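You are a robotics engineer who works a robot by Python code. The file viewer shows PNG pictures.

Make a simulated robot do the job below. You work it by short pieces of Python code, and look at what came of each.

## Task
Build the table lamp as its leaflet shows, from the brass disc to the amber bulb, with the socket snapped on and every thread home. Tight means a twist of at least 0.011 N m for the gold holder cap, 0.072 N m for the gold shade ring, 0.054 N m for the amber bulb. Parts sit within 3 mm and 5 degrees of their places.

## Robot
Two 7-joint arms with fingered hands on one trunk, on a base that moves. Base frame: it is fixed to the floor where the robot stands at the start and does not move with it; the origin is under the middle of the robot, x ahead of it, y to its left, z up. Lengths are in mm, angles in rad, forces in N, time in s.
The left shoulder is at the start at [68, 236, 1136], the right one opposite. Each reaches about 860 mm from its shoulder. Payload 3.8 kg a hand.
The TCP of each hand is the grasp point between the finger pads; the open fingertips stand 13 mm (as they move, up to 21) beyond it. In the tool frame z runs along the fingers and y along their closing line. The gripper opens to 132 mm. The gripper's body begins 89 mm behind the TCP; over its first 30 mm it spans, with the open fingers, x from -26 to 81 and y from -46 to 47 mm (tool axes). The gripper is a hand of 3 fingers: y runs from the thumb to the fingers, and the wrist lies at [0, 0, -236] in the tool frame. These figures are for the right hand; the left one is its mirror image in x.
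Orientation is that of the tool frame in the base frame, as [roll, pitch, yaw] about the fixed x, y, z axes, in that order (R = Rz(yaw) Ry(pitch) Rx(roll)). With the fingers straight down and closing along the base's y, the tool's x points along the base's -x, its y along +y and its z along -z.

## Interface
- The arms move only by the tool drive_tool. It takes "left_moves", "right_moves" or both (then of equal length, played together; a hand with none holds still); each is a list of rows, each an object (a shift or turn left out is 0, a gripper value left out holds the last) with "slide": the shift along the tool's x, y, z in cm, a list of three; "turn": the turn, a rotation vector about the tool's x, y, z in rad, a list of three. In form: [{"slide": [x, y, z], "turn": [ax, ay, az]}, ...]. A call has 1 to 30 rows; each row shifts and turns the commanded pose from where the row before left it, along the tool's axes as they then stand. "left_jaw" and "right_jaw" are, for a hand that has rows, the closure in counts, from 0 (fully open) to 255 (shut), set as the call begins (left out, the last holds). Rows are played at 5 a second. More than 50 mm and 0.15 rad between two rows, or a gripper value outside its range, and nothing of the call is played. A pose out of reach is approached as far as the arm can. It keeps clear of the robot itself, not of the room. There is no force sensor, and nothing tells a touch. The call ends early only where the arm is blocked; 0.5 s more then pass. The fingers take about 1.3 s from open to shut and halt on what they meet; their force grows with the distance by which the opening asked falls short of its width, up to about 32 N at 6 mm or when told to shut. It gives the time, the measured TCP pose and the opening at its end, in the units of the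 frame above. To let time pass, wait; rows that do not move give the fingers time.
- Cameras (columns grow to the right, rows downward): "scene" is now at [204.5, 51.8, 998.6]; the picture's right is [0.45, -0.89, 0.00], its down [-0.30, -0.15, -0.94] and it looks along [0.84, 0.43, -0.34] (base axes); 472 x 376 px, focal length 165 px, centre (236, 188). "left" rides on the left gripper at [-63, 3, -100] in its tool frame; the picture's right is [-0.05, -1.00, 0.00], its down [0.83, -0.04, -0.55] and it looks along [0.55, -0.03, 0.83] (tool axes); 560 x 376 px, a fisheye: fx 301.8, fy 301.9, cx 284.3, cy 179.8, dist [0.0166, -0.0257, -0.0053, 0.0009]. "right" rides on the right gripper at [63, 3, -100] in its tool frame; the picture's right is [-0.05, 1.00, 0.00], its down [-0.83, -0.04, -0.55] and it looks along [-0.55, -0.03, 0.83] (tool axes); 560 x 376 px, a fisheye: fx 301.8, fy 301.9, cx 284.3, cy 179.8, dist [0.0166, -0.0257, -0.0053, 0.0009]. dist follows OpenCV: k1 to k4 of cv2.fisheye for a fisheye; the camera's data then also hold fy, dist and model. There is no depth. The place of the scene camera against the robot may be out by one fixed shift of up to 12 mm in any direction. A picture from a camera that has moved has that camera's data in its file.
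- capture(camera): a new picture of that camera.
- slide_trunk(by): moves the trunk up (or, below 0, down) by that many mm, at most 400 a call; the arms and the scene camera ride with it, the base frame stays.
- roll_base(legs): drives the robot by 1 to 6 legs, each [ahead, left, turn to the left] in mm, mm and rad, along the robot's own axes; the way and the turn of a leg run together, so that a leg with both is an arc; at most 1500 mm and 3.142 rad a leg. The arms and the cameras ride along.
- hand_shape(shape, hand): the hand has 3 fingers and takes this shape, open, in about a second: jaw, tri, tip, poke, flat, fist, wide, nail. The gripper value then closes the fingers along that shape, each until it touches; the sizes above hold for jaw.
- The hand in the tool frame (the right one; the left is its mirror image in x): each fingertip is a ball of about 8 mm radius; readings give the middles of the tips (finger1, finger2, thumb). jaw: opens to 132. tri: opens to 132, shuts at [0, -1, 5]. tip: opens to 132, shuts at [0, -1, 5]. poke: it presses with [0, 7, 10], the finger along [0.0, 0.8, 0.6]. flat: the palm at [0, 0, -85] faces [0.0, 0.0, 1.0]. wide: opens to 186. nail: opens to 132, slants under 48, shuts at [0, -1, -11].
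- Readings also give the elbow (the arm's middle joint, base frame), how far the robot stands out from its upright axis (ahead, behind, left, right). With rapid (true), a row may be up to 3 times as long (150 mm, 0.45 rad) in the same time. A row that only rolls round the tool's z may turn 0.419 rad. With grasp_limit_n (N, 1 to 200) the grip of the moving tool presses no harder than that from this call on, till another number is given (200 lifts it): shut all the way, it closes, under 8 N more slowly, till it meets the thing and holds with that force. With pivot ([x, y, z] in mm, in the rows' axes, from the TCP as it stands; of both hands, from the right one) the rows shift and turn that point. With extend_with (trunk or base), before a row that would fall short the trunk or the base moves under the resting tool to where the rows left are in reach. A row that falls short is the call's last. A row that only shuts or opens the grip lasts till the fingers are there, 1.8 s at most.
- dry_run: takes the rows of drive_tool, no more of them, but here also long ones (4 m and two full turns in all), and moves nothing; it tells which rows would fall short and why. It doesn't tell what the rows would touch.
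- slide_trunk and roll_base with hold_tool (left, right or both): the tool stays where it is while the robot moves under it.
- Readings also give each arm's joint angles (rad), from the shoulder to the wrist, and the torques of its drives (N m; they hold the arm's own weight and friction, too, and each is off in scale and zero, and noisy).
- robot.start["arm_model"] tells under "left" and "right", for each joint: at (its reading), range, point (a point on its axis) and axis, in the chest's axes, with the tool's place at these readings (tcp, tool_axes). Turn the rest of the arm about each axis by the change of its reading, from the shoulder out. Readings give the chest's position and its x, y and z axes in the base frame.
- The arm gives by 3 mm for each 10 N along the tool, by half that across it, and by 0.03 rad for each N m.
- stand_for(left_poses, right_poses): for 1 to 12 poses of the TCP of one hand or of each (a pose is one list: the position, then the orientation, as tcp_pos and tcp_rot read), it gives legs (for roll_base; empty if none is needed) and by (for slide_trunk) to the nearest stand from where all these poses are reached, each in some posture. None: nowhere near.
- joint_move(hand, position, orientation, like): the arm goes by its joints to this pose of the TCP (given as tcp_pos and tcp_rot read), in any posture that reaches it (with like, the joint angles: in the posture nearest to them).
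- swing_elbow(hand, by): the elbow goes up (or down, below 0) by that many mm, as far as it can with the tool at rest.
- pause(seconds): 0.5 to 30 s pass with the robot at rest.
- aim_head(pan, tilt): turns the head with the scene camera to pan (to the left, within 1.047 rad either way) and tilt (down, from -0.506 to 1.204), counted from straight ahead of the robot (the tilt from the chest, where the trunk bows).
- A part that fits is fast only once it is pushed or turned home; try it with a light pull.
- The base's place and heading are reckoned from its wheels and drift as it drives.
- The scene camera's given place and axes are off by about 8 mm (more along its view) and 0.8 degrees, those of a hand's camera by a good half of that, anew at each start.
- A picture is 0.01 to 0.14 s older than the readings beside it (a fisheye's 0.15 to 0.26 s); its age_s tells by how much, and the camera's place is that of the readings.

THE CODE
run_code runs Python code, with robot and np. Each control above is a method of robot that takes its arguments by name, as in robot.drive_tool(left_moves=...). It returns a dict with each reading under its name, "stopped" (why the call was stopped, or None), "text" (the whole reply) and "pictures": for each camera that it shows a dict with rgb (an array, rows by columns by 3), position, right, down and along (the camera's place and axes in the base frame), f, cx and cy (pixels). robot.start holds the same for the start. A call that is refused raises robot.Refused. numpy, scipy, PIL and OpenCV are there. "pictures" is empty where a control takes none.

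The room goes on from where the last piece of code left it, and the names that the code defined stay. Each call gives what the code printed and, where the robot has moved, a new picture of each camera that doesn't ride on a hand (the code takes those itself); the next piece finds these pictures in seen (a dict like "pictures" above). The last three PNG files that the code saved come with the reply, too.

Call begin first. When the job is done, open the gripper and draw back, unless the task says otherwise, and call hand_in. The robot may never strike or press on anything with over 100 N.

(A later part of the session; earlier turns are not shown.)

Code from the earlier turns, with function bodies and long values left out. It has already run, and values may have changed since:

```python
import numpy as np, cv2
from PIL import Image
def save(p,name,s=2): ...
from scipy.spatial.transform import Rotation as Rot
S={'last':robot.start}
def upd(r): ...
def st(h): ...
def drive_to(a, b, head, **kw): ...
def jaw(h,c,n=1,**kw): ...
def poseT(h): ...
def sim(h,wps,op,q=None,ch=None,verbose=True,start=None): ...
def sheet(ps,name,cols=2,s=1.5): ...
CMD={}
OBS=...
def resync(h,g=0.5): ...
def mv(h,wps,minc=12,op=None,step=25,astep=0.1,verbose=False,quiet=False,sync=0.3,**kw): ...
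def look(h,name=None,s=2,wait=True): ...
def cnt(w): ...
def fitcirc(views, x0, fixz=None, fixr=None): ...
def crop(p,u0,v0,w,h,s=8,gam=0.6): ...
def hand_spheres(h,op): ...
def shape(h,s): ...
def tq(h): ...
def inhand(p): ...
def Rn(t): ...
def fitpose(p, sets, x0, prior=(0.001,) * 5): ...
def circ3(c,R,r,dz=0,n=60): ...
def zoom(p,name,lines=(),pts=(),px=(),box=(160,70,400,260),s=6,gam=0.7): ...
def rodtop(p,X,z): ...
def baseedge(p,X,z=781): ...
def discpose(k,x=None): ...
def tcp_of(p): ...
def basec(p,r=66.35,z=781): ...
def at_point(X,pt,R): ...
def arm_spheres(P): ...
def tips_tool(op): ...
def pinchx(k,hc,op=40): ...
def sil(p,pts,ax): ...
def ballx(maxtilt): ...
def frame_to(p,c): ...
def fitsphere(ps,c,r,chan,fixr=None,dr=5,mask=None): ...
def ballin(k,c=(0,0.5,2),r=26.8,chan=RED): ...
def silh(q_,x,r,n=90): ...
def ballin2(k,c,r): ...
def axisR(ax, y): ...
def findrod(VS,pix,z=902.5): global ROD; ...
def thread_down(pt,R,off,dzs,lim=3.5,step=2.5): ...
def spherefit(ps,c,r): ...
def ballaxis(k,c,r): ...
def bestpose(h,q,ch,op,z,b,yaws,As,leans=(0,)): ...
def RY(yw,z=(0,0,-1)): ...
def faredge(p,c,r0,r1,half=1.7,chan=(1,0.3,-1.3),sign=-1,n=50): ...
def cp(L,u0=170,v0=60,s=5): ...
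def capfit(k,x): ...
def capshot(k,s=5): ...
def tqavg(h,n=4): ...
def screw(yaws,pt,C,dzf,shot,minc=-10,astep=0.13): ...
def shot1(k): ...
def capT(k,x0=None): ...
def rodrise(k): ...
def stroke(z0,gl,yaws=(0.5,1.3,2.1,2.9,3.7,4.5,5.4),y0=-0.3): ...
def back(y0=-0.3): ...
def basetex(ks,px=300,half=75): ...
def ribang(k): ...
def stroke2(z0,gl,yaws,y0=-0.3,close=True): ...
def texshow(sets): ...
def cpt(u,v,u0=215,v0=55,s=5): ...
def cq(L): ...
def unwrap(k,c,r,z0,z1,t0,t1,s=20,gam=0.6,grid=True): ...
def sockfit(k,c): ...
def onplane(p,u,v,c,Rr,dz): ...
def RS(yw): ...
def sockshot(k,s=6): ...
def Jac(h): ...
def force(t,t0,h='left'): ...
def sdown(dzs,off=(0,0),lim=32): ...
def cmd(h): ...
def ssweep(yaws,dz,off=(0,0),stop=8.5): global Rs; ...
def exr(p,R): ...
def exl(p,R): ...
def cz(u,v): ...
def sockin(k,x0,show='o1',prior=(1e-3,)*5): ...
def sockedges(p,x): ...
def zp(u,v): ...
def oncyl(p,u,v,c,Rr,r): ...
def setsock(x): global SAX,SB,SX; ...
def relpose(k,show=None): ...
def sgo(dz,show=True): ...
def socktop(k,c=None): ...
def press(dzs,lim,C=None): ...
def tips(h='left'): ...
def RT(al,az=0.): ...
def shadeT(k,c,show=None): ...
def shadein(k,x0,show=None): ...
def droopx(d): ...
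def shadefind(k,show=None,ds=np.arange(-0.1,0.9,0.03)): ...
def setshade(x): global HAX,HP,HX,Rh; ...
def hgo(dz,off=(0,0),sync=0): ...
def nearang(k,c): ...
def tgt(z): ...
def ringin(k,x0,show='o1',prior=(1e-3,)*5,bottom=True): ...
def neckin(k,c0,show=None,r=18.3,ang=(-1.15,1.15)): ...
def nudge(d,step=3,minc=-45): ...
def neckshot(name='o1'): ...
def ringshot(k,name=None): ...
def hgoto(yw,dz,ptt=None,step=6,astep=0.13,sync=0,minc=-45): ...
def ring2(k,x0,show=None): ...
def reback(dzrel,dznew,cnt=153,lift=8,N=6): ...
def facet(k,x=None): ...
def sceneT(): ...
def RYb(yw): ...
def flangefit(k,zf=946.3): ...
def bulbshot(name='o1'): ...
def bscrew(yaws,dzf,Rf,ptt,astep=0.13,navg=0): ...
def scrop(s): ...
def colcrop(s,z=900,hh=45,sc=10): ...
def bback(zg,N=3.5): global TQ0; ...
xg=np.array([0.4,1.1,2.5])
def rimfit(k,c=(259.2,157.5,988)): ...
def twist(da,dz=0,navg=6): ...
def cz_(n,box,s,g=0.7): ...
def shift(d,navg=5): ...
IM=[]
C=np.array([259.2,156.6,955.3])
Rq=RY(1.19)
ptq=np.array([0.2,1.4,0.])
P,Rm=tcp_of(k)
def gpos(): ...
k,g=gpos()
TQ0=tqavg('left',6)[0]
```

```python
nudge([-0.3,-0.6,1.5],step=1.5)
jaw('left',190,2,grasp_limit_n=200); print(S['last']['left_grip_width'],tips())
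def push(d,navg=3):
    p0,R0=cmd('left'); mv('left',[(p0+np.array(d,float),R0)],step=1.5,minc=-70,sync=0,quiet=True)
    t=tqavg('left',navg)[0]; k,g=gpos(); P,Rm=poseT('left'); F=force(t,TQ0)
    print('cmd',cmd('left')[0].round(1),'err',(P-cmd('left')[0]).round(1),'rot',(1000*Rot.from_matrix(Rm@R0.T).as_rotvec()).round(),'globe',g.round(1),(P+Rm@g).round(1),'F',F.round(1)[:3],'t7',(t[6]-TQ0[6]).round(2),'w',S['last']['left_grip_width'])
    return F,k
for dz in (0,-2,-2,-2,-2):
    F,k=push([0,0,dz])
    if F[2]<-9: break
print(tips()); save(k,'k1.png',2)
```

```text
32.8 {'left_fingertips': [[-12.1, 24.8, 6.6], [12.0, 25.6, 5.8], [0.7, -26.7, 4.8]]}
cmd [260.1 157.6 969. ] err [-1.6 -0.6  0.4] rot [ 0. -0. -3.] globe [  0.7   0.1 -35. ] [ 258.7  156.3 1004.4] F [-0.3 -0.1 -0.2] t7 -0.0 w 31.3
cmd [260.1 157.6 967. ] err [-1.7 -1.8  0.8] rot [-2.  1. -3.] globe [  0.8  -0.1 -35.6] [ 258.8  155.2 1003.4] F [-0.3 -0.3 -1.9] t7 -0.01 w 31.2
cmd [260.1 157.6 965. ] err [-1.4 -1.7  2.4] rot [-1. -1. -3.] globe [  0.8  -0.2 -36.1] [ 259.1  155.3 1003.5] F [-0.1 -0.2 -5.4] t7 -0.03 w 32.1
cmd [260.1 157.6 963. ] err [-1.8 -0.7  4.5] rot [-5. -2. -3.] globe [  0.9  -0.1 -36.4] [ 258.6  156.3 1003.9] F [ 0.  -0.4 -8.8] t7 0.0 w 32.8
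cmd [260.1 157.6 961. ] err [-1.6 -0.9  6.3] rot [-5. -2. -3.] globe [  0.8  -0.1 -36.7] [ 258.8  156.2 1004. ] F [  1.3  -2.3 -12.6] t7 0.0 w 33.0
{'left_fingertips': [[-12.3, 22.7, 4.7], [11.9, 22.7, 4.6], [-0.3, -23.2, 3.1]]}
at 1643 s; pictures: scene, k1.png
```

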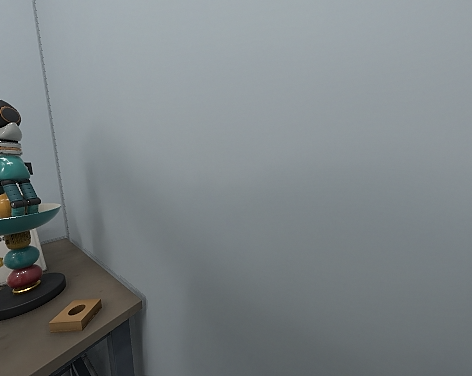

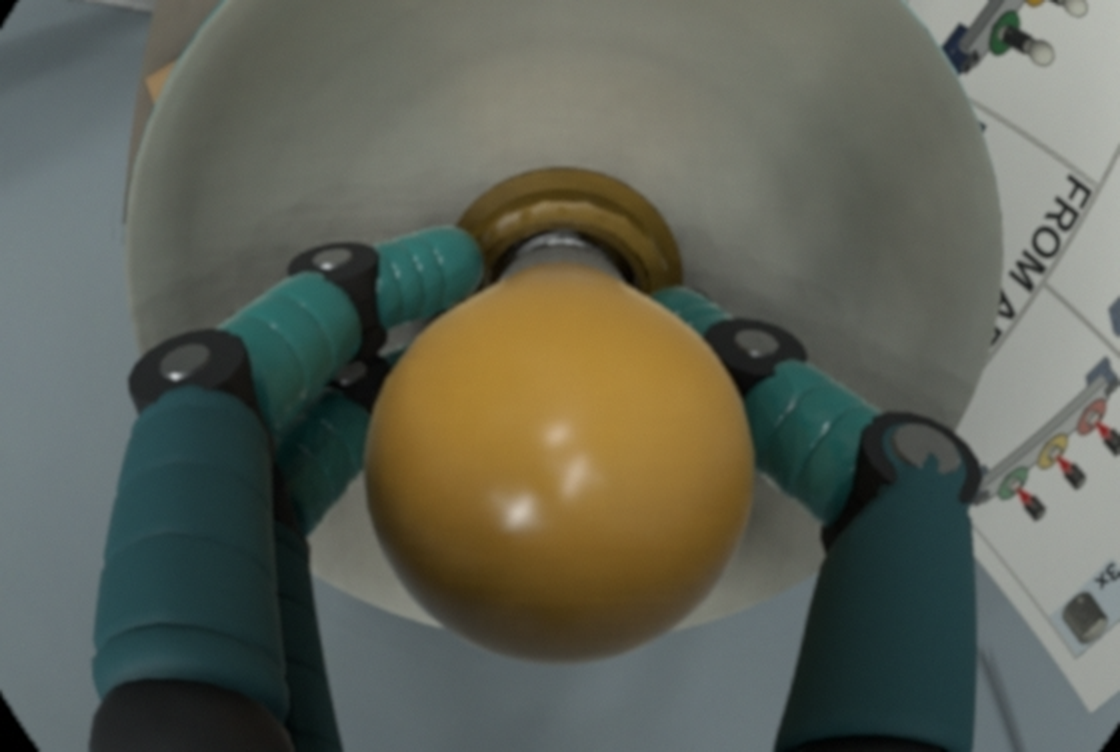

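```python
for i in range(6):
    cor=np.clip(-0.2*F[:2],-0.6,0.6)
    F,k=push([cor[0],cor[1],-2.2])
    if F[2]<-31: break
print(tips()); save(k,'k1.png',2)
Image.fromarray(colcrop(sceneT(),z=930,hh=45,sc=8)).save('o1.png')
```

```text
cmd [259.8 158.1 958.8] err [-1.4 -1.3  8.2] rot [-4. -6. -3.] globe [  0.9  -0.2 -36.9] [ 258.7  156.1 1003.9] F [  1.1  -1.7 -16. ] t7 -0.02 w 33.7
cmd [259.6 158.4 956.6] err [-1.4 -1.6 10.6] rot [-6. -9. -2.] globe [  0.9  -0.2 -36.7] [ 258.5  156.3 1003.9] F [  1.4  -1.6 -19.1] t7 -0.0 w 33.5
cmd [259.3 158.7 954.4] err [-1.6 -1.7 12.8] rot [-10. -11.  -2.] globe [  1.2  -0.8 -36.9] [ 258.5  156.5 1004.1] F [ -0.6   1.5 -22.3] t7 0.02 w 32.5
cmd [259.4 158.4 952.2] err [-1.6 -1.5 14.8] rot [ -9. -12.  -2.] globe [  1.2  -0.8 -37. ] [ 258.6  156.4 1004. ] F [  0.6  -0.5 -26.4] t7 0.03 w 32.4
cmd [259.3 158.5 950. ] err [-0.8 -1.6 16.8] rot [-12. -11.  -0.] globe [  1.2  -0.2 -37.3] [ 258.7  156.4 1004.1] F [  3.   -1.8 -32. ] t7 0.01 w 33.2
{'left_fingertips': [[-11.2, 22.8, 4.8], [12.6, 23.9, 6.0], [-0.3, -23.2, 3.1]]}
at 1657 s; pictures: scene, k1.png, o1.png
```

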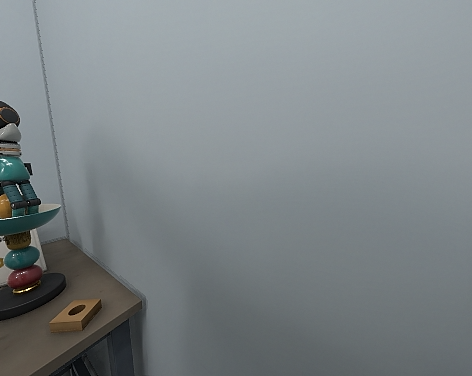

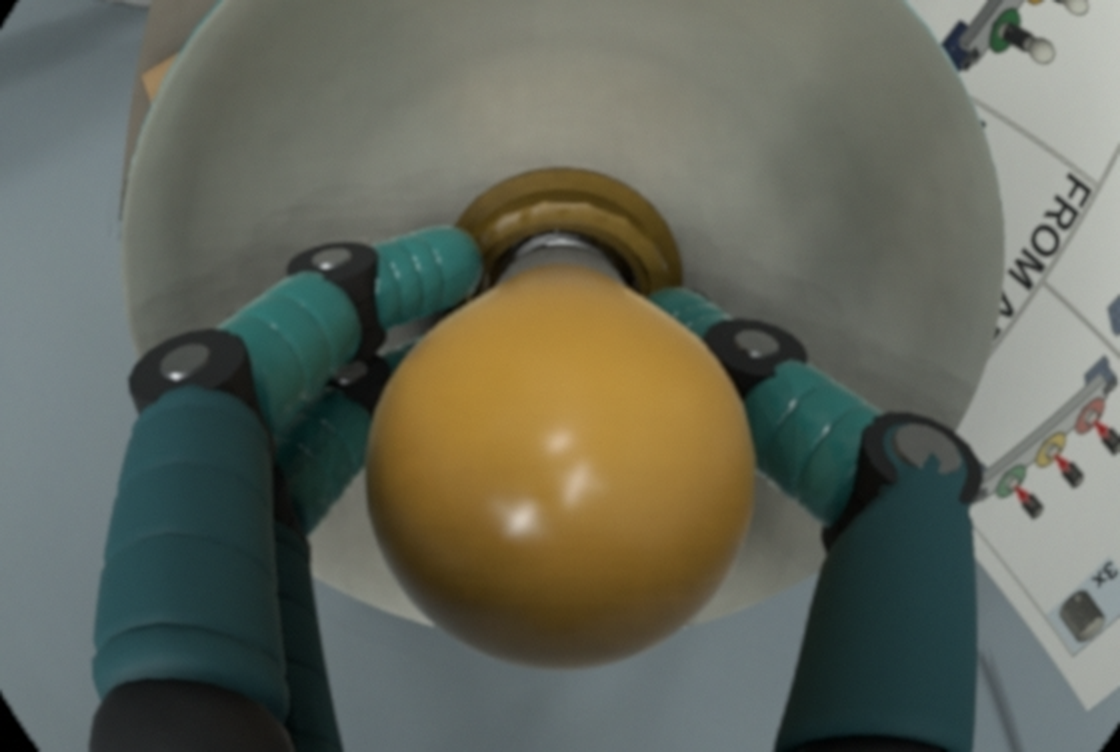

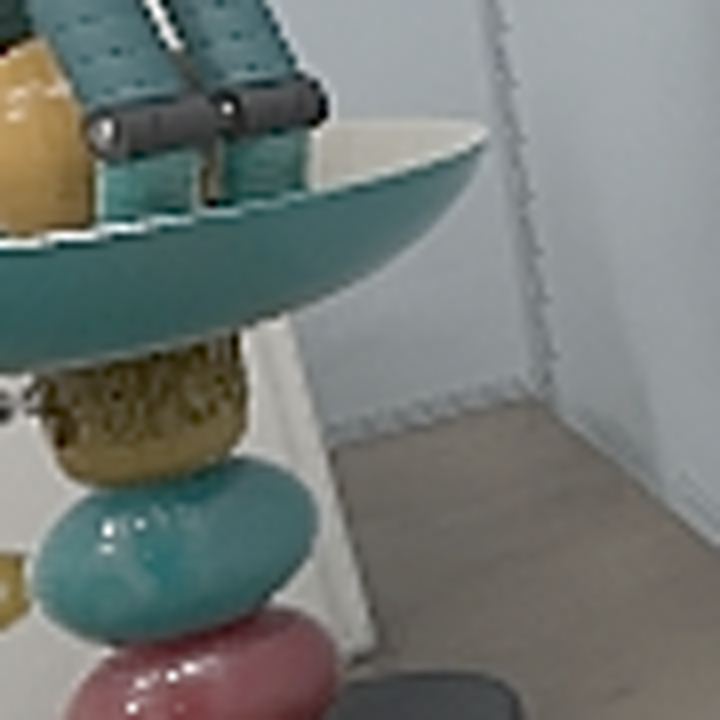

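```python
for dz in (3.5,3.5,3,2.5,2,1.5):
    cor=np.clip(-0.15*F[:2],-0.5,0.5)
    F,k=push([cor[0],cor[1],dz])
print(tips())
```

```text
cmd [258.9 158.8 953.5] err [-0.7 -1.8 13.4] rot [-10. -11.  -0.] globe [  1.2  -0.5 -37.2] [ 258.7  156.4 1004.1] F [  0.5  -0.1 -24.4] t7 0.0 w 33.2
cmd [258.8 158.8 957. ] err [-0.8 -1.8 10.2] rot [ -8. -11.  -4.] globe [  1.1  -0.6 -36.9] [ 258.5  156.4 1004.1] F [  0.5   0.1 -19.3] t7 0.05 w 32.6
cmd [258.7 158.8 960. ] err [-0.7 -1.7  7.5] rot [-10.  -5.  -3.] globe [  1.   -0.5 -36.6] [ 258.6  156.6 1004.1] F [ -0.3   0.9 -14.6] t7 0.02 w 31.3
cmd [258.8 158.6 962.5] err [ 0.3 -1.5  4.7] rot [-5. -6. -1.] globe [  0.9  -0.7 -36.4] [ 259.8  156.7 1003.6] F [ -0.4   0.9 -10.4] t7 -0.01 w 31.1
cmd [258.8 158.5 964.5] err [ 0.3 -1.6  3.1] rot [-3. -3. -2.] globe [  0.7  -0.5 -36.1] [ 259.7  156.5 1003.7] F [-0.  -0.3 -7.7] t7 0.01 w 30.5
cmd [258.8 158.5 966. ] err [ 0.9 -0.9  2.5] rot [-4. -2. -4.] globe [  0.8  -0.3 -35.8] [ 260.2  157.1 1004.3] F [ 0.   1.4 -3.6] t7 0.0 w 30.2
{'left_fingertips': [[-11.2, 22.8, 4.8], [12.1, 23.3, 4.6], [-0.3, -24.3, 3.8]]}
at 1673 s; pictures: scene
```

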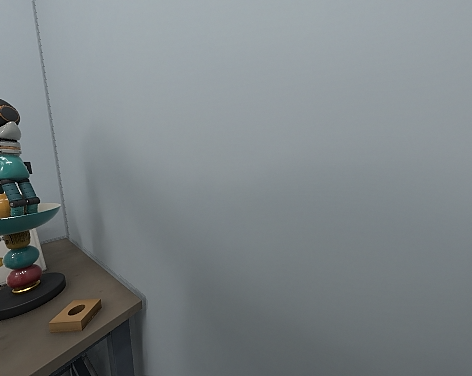

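```python
F,k=push([0,-0.3,2.5])
jaw('left',180,1,grasp_limit_n=200); resync('left',0.5)
k,g=gpos(); print(g.round(1),S['last']['left_grip_width'])
d=np.array([g[0]-0.4,g[1]-1.2,0])
if np.abs(d).max()>0.7: nudge(d,step=1.5); k,g=gpos(); print(g.round(1))
TQ0=tqavg('left',6)[0]
jaw('left',255,2,grasp_limit_n=6); print(S['last']['left_grip_width'],tips())
IM=[]
F,k=push([0,0,0],navg=4); IM.append(colcrop(sceneT(),hh=24,sc=7)[:,:300])
for i in range(5):
    cor=np.clip(-0.15*F[:2],-0.4,0.4)
    F,k=push([cor[0],cor[1],0.8],navg=5); IM.append(colcrop(sceneT(),hh=24,sc=7)[:,:300])
    if F[2]>3.8: break
Image.fromarray(np.hstack(IM)).save('o1.png')
```

```text
cmd [258.8 158.2 968.5] err [ 0.9 -1.1 -0.8] rot [-0.  1. -4.] globe [  0.7  -0.5 -35.2] [ 260.5  156.7 1002.9] F [-0.4 -0.1 -0.1] t7 -0.03 w 29.9
[  0.6  -0.6 -35.4] 37.9
[  0.6   2.  -35.9]
28.4 {'left_fingertips': [[-12.7, 24.2, 5.8], [12.0, 24.4, 4.9], [0.4, -20.9, 4.4]]}
cmd [261.1 158.1 968. ] err [0.2 0.3 0.3] rot [-0.  4. -4.] globe [  0.5   1.6 -35.2] [ 260.1  157.4 1003.5] F [ 1.8  0.9 -1.9] t7 0.02 w 28.2
cmd [260.8 158.  968.8] err [ 0.4  0.1 -0.5] rot [ 1.  4. -4.] globe [  0.5   1.5 -35.2] [ 260.2  157.2 1003.5] F [ 2.4 -1.6 -0.2] t7 0.02 w 29.1
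cmd [260.4 158.2 969.6] err [ 0.6 -0.1 -1.2] rot [-0.  4. -4.] globe [  0.5   1.4 -35.1] [ 260.   157.2 1003.5] F [ 1.4 -0.5  2.2] t7 0.0 w 29.0
cmd [260.2 158.3 970.4] err [ 0.8 -0.2 -2. ] rot [-0.  4. -4.] globe [  0.5   1.3 -35.1] [ 260.1  157.2 1003.5] F [ 1.3 -0.5  2.4] t7 0.03 w 29.0
cmd [260.  158.4 971.2] err [-0.2 -0.3 -1.6] rot [-0.  4. -4.] globe [  0.4   0.8 -34.8] [ 259.3  157.5 1004.4] F [ 0.1 -1.4  4.5] t7 0.01 w 28.9
at 1702 s; pictures: scene, o1.png
```

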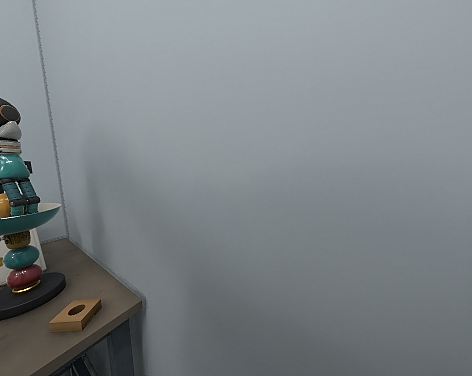

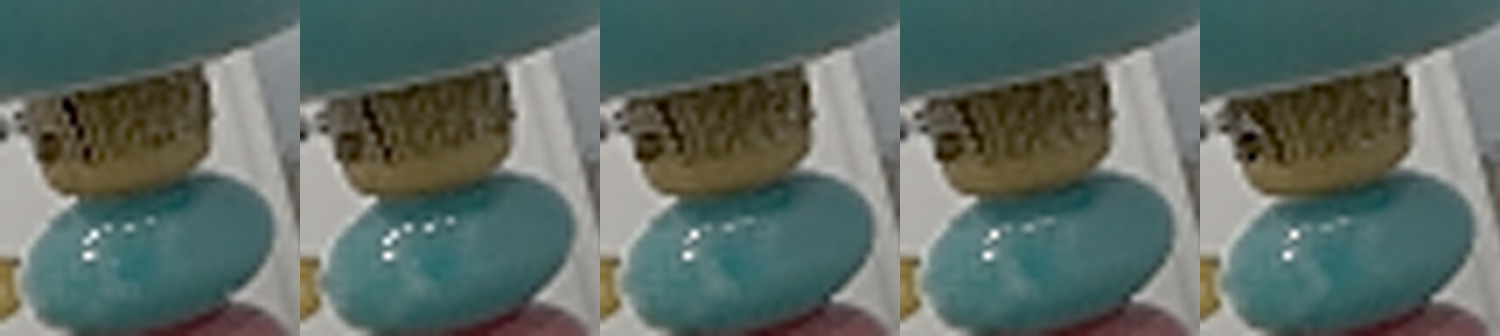

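```python
F,k=push([0,0.1,-1.6],navg=3); F,k=push([0,0,-1.8],navg=3)
jaw('left',160,2,grasp_limit_n=6); print(S['last']['left_grip_width'])
resync('left',0.5)
k,g=gpos(); print(g.round(1))
mv('left',[(at_point([C[0],C[1],977],ptq,Rq),Rq)],step=2.5,minc=-45,sync=0.5)
jaw('left',112,2,grasp_limit_n=200); print(S['last']['left_grip_width'])
k,g=gpos(); print(g.round(1))
mv('left',[(at_point([C[0],C[1],1010],ptq,Rq),Rq)],step=4,minc=-45,sync=0.5)
k,g=gpos(); print(g.round(1))
mv('left',[(at_point([C[0],C[1],1075],ptq,Rq),Rq)],step=8,minc=-5,sync=0.5)
k=look('left','k1'); P,Rm=tcp_of(k); g,e=ballin2(k,Rm.T@(np.array([C[0],C[1],1004.4])-P),27.45); print((P+Rm@g).round(1),rimfit(k))
Image.fromarray(colcrop(sceneT(),z=920,hh=60,sc=7)).save('o1.png')
```

```text
cmd [260.  158.5 969.6] err [-0.3 -0.4  0.1] rot [-0.  4. -4.] globe [  0.3   0.8 -34.7] [ 259.2  157.5 1004.4] F [ 0.6 -0.5  2.1] t7 0.04 w 28.4
cmd [260.  158.5 967.8] err [-0.7 -1.   0.7] rot [-2.  3. -2.] globe [  0.5   0.5 -35.1] [ 259.2  156.9 1003.6] F [-1.2  2.4 -1.6] t7 0.02 w 29.3
49.8
[  1.4   0.2 -35.6]
left at [260.  157.5 978.2] err [-0.4  0.2  1.2] [ 1. -1.  1.] w 49.8 q [ 0.63  2.14 -1.25  1.39 -0.83  1.11  1.3 ] dq 0.0 {'tip-shadel': -24, 'fin-shadel': -15} 
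72.5
[  1.5   0.8 -26.4]
left at [ 258.3  159.6 1010.5] err [-2.1  2.3  0.5] [ 1. -1.  1.] w 72.5 q [ 0.66  2.18 -1.22  1.37 -0.85  1.19  1.31] dq 0.02 {'tip-shadel': 7, 'fin-shadel': 16} 
[2.8 0.9 6.4]
left at [ 262.4  156.  1074.6] err [ 2.  -1.3 -0.4] [ 1. -1.  1.] w 72.5 q [ 0.67  2.21 -1.09  1.28 -0.87  1.37  1.3 ] dq 0.02 {'tip-shadel': 71, 'fin-shadel': 80} 
[ 259.3  156.7 1001.9] (array([258.885, 157.75 , 987.758,   0.007,   0.001]), np.float64(0.12))
at 1722 s; pictures: scene, k1.png, o1.png
```

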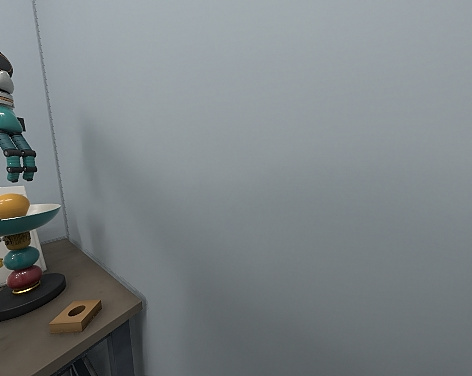

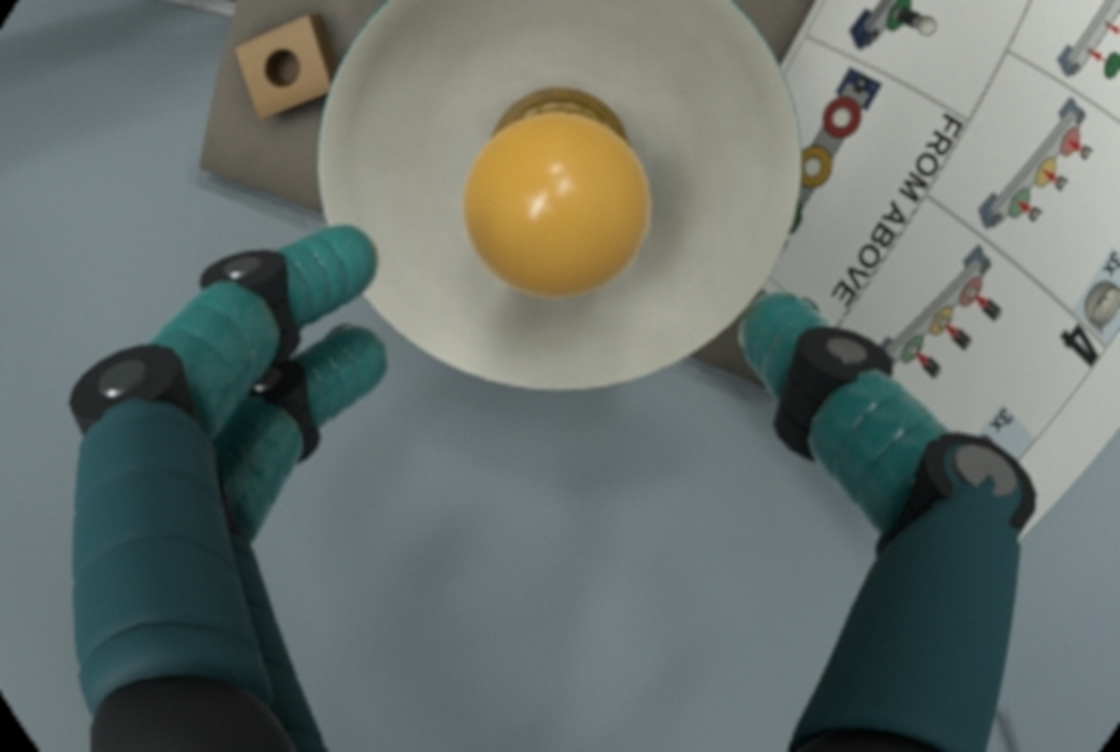

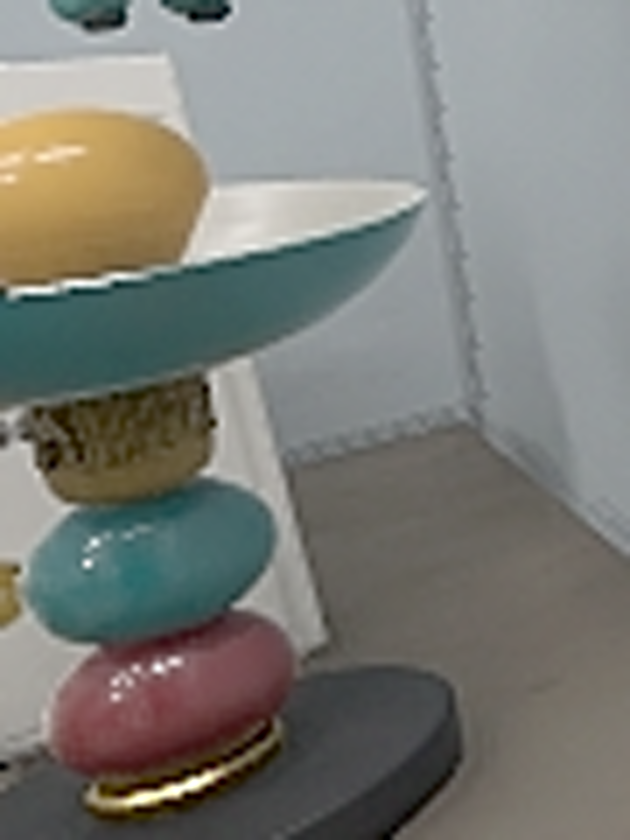

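```python
OBS['cyl']['bulbl']=(259,157,28,990,1033)
mv('left',[(np.array([259,160,1110.]),RY(1.57)),(np.array([70,150,1090.]),RY(1.57))],step=20,minc=20,sync=0.5)
jaw('left',0,2,grasp_limit_n=200)
Rv=RY(0.35)
wps=[(np.array([50,165,1060.]),RY(0.9)),(np.array([30,175,1000.]),RY(0.1))]
sim('left',wps,132,start=cmd('left'))
k=look('left','k1')
```

```text
left at [  72.1  149.  1087.4] err [ 2.1 -1.  -2.6] [-4.  4.  3.] w 72.8 q [ 0.88  2.46 -0.98  2.02 -0.93  1.29  1.49] dq 0.13 {'box-wallR': 102, 'tip-shadel': 105} 
 -> [  50.  165. 1060.] err 0.0 q [ 0.73  2.54 -0.98  2.15 -0.88  1.1   2.15] lim 0.02 elb [   2.  436. 1414.] {'tip-shadel': 85, 'fin-shadel': 94, 'tip-bulbl': 101, 'fin-bulbl': 105}
 -> [  30.  175. 1000.] err 0.1 q [ 0.46  2.56 -0.95  2.28 -0.88  0.79  2.97] lim 0.01 elb [ -10.  398. 1432.] {'tip-yard': 89, 'fin-yard': 93, 'fin-wallR': 95, 'tip-wallR': 95}
at 1727 s; pictures: scene, k1.png
```

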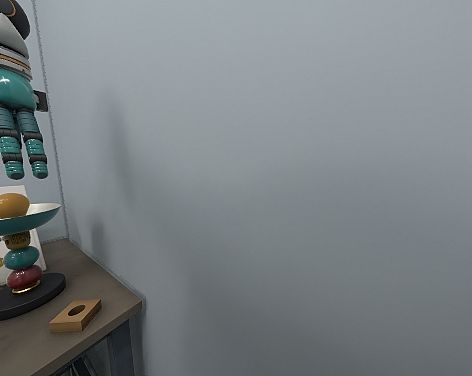

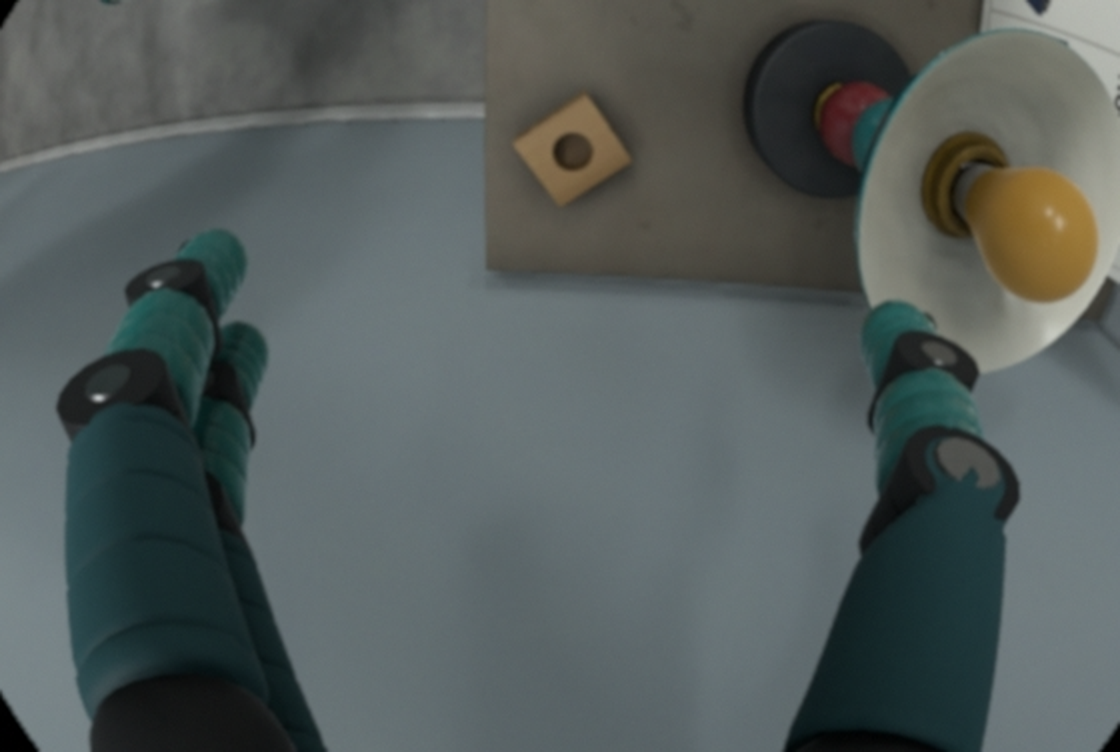

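```python
zoom(k,'o1',box=(400,0,560,190),s=5,gam=0.7)
drive_to(-570,400,-1.5); CMD.clear()
upd(robot.pause(seconds=2))
k=look('left','k1'); s_=sceneT()
Image.fromarray(colcrop(s_,z=900,hh=65,sc=7)).save('o2.png'); st('left')
```

```text
base tab [-571.614  400.525] head -1.486 chest [-569.721  415.125 1182.1  ] bow 0.129 out [280.0, 280.0, 616.0, 662.0] trunk [-480.0, 2.0] stop None
left tcp [ 428.8   14.9 1087.7] tab [ -22.754  221.741 1087.7  ] rpy [ 3.136 -0.002 -1.092] w 131.6 q [ 0.876  2.456 -0.984  2.018 -0.927  1.292  1.491] elb [-100.  503. 1387.] stop None t 1731.5
at 1732 s; pictures: scene, o1.png, k1.png, o2.png
```

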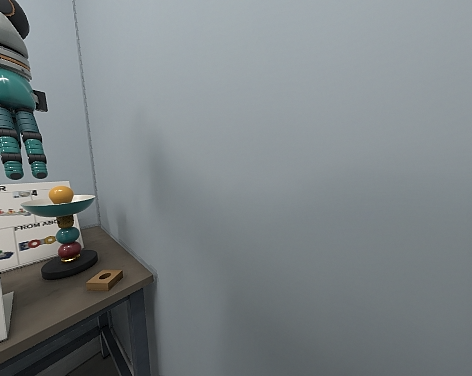

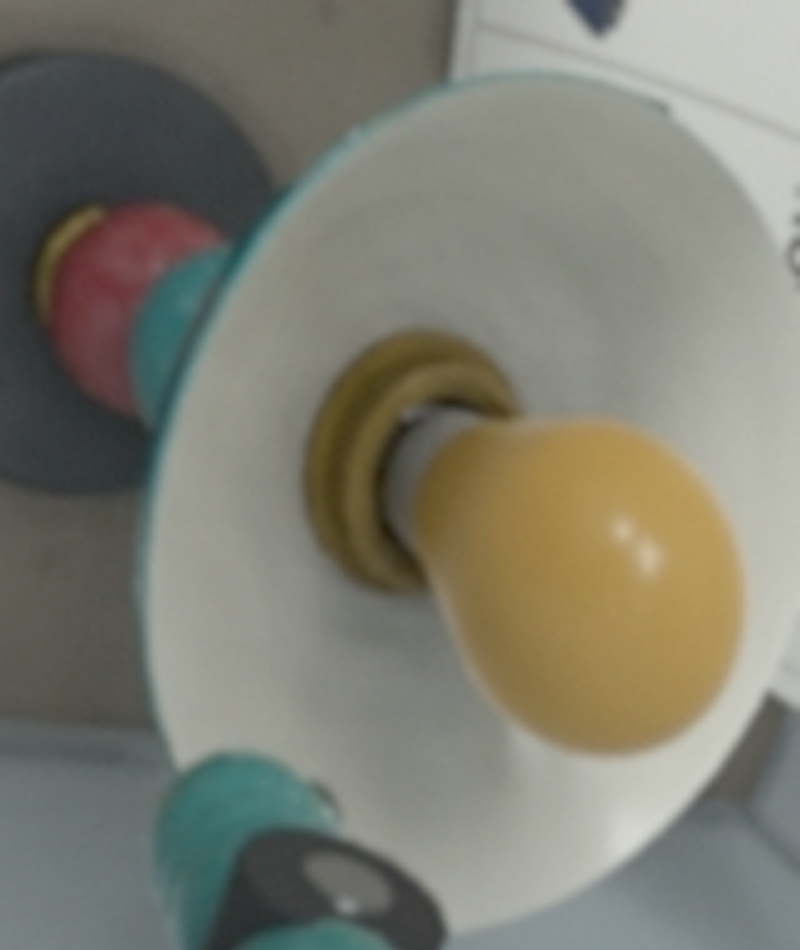

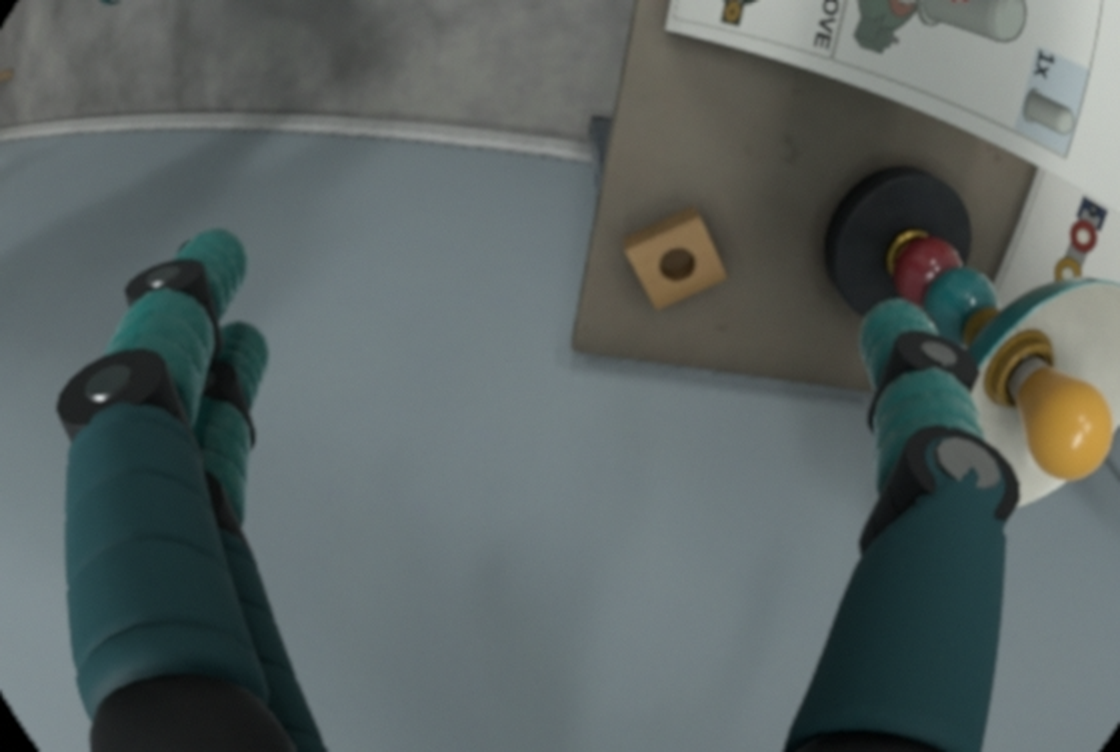

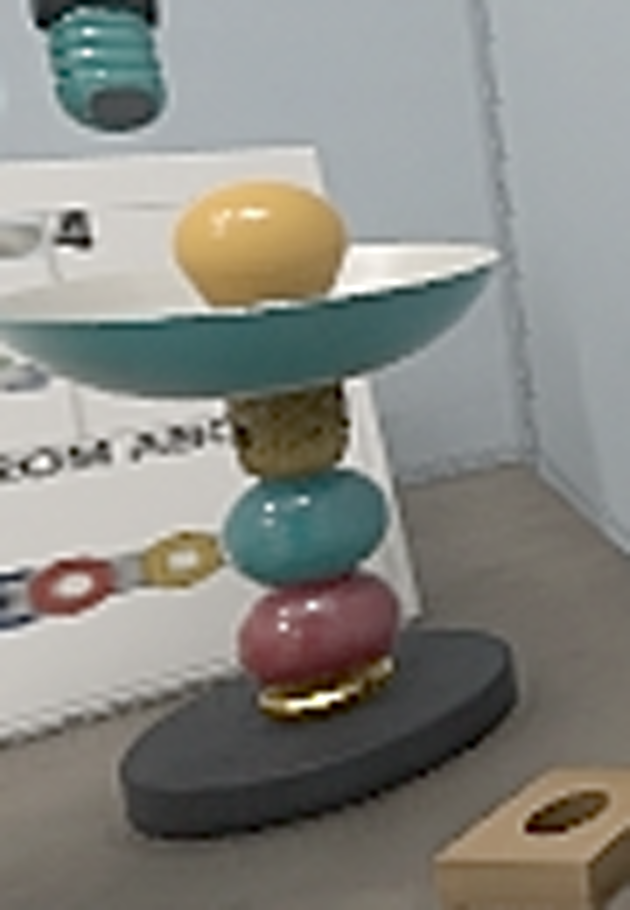

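Request:
hand_in()

```text
Handed in.
```

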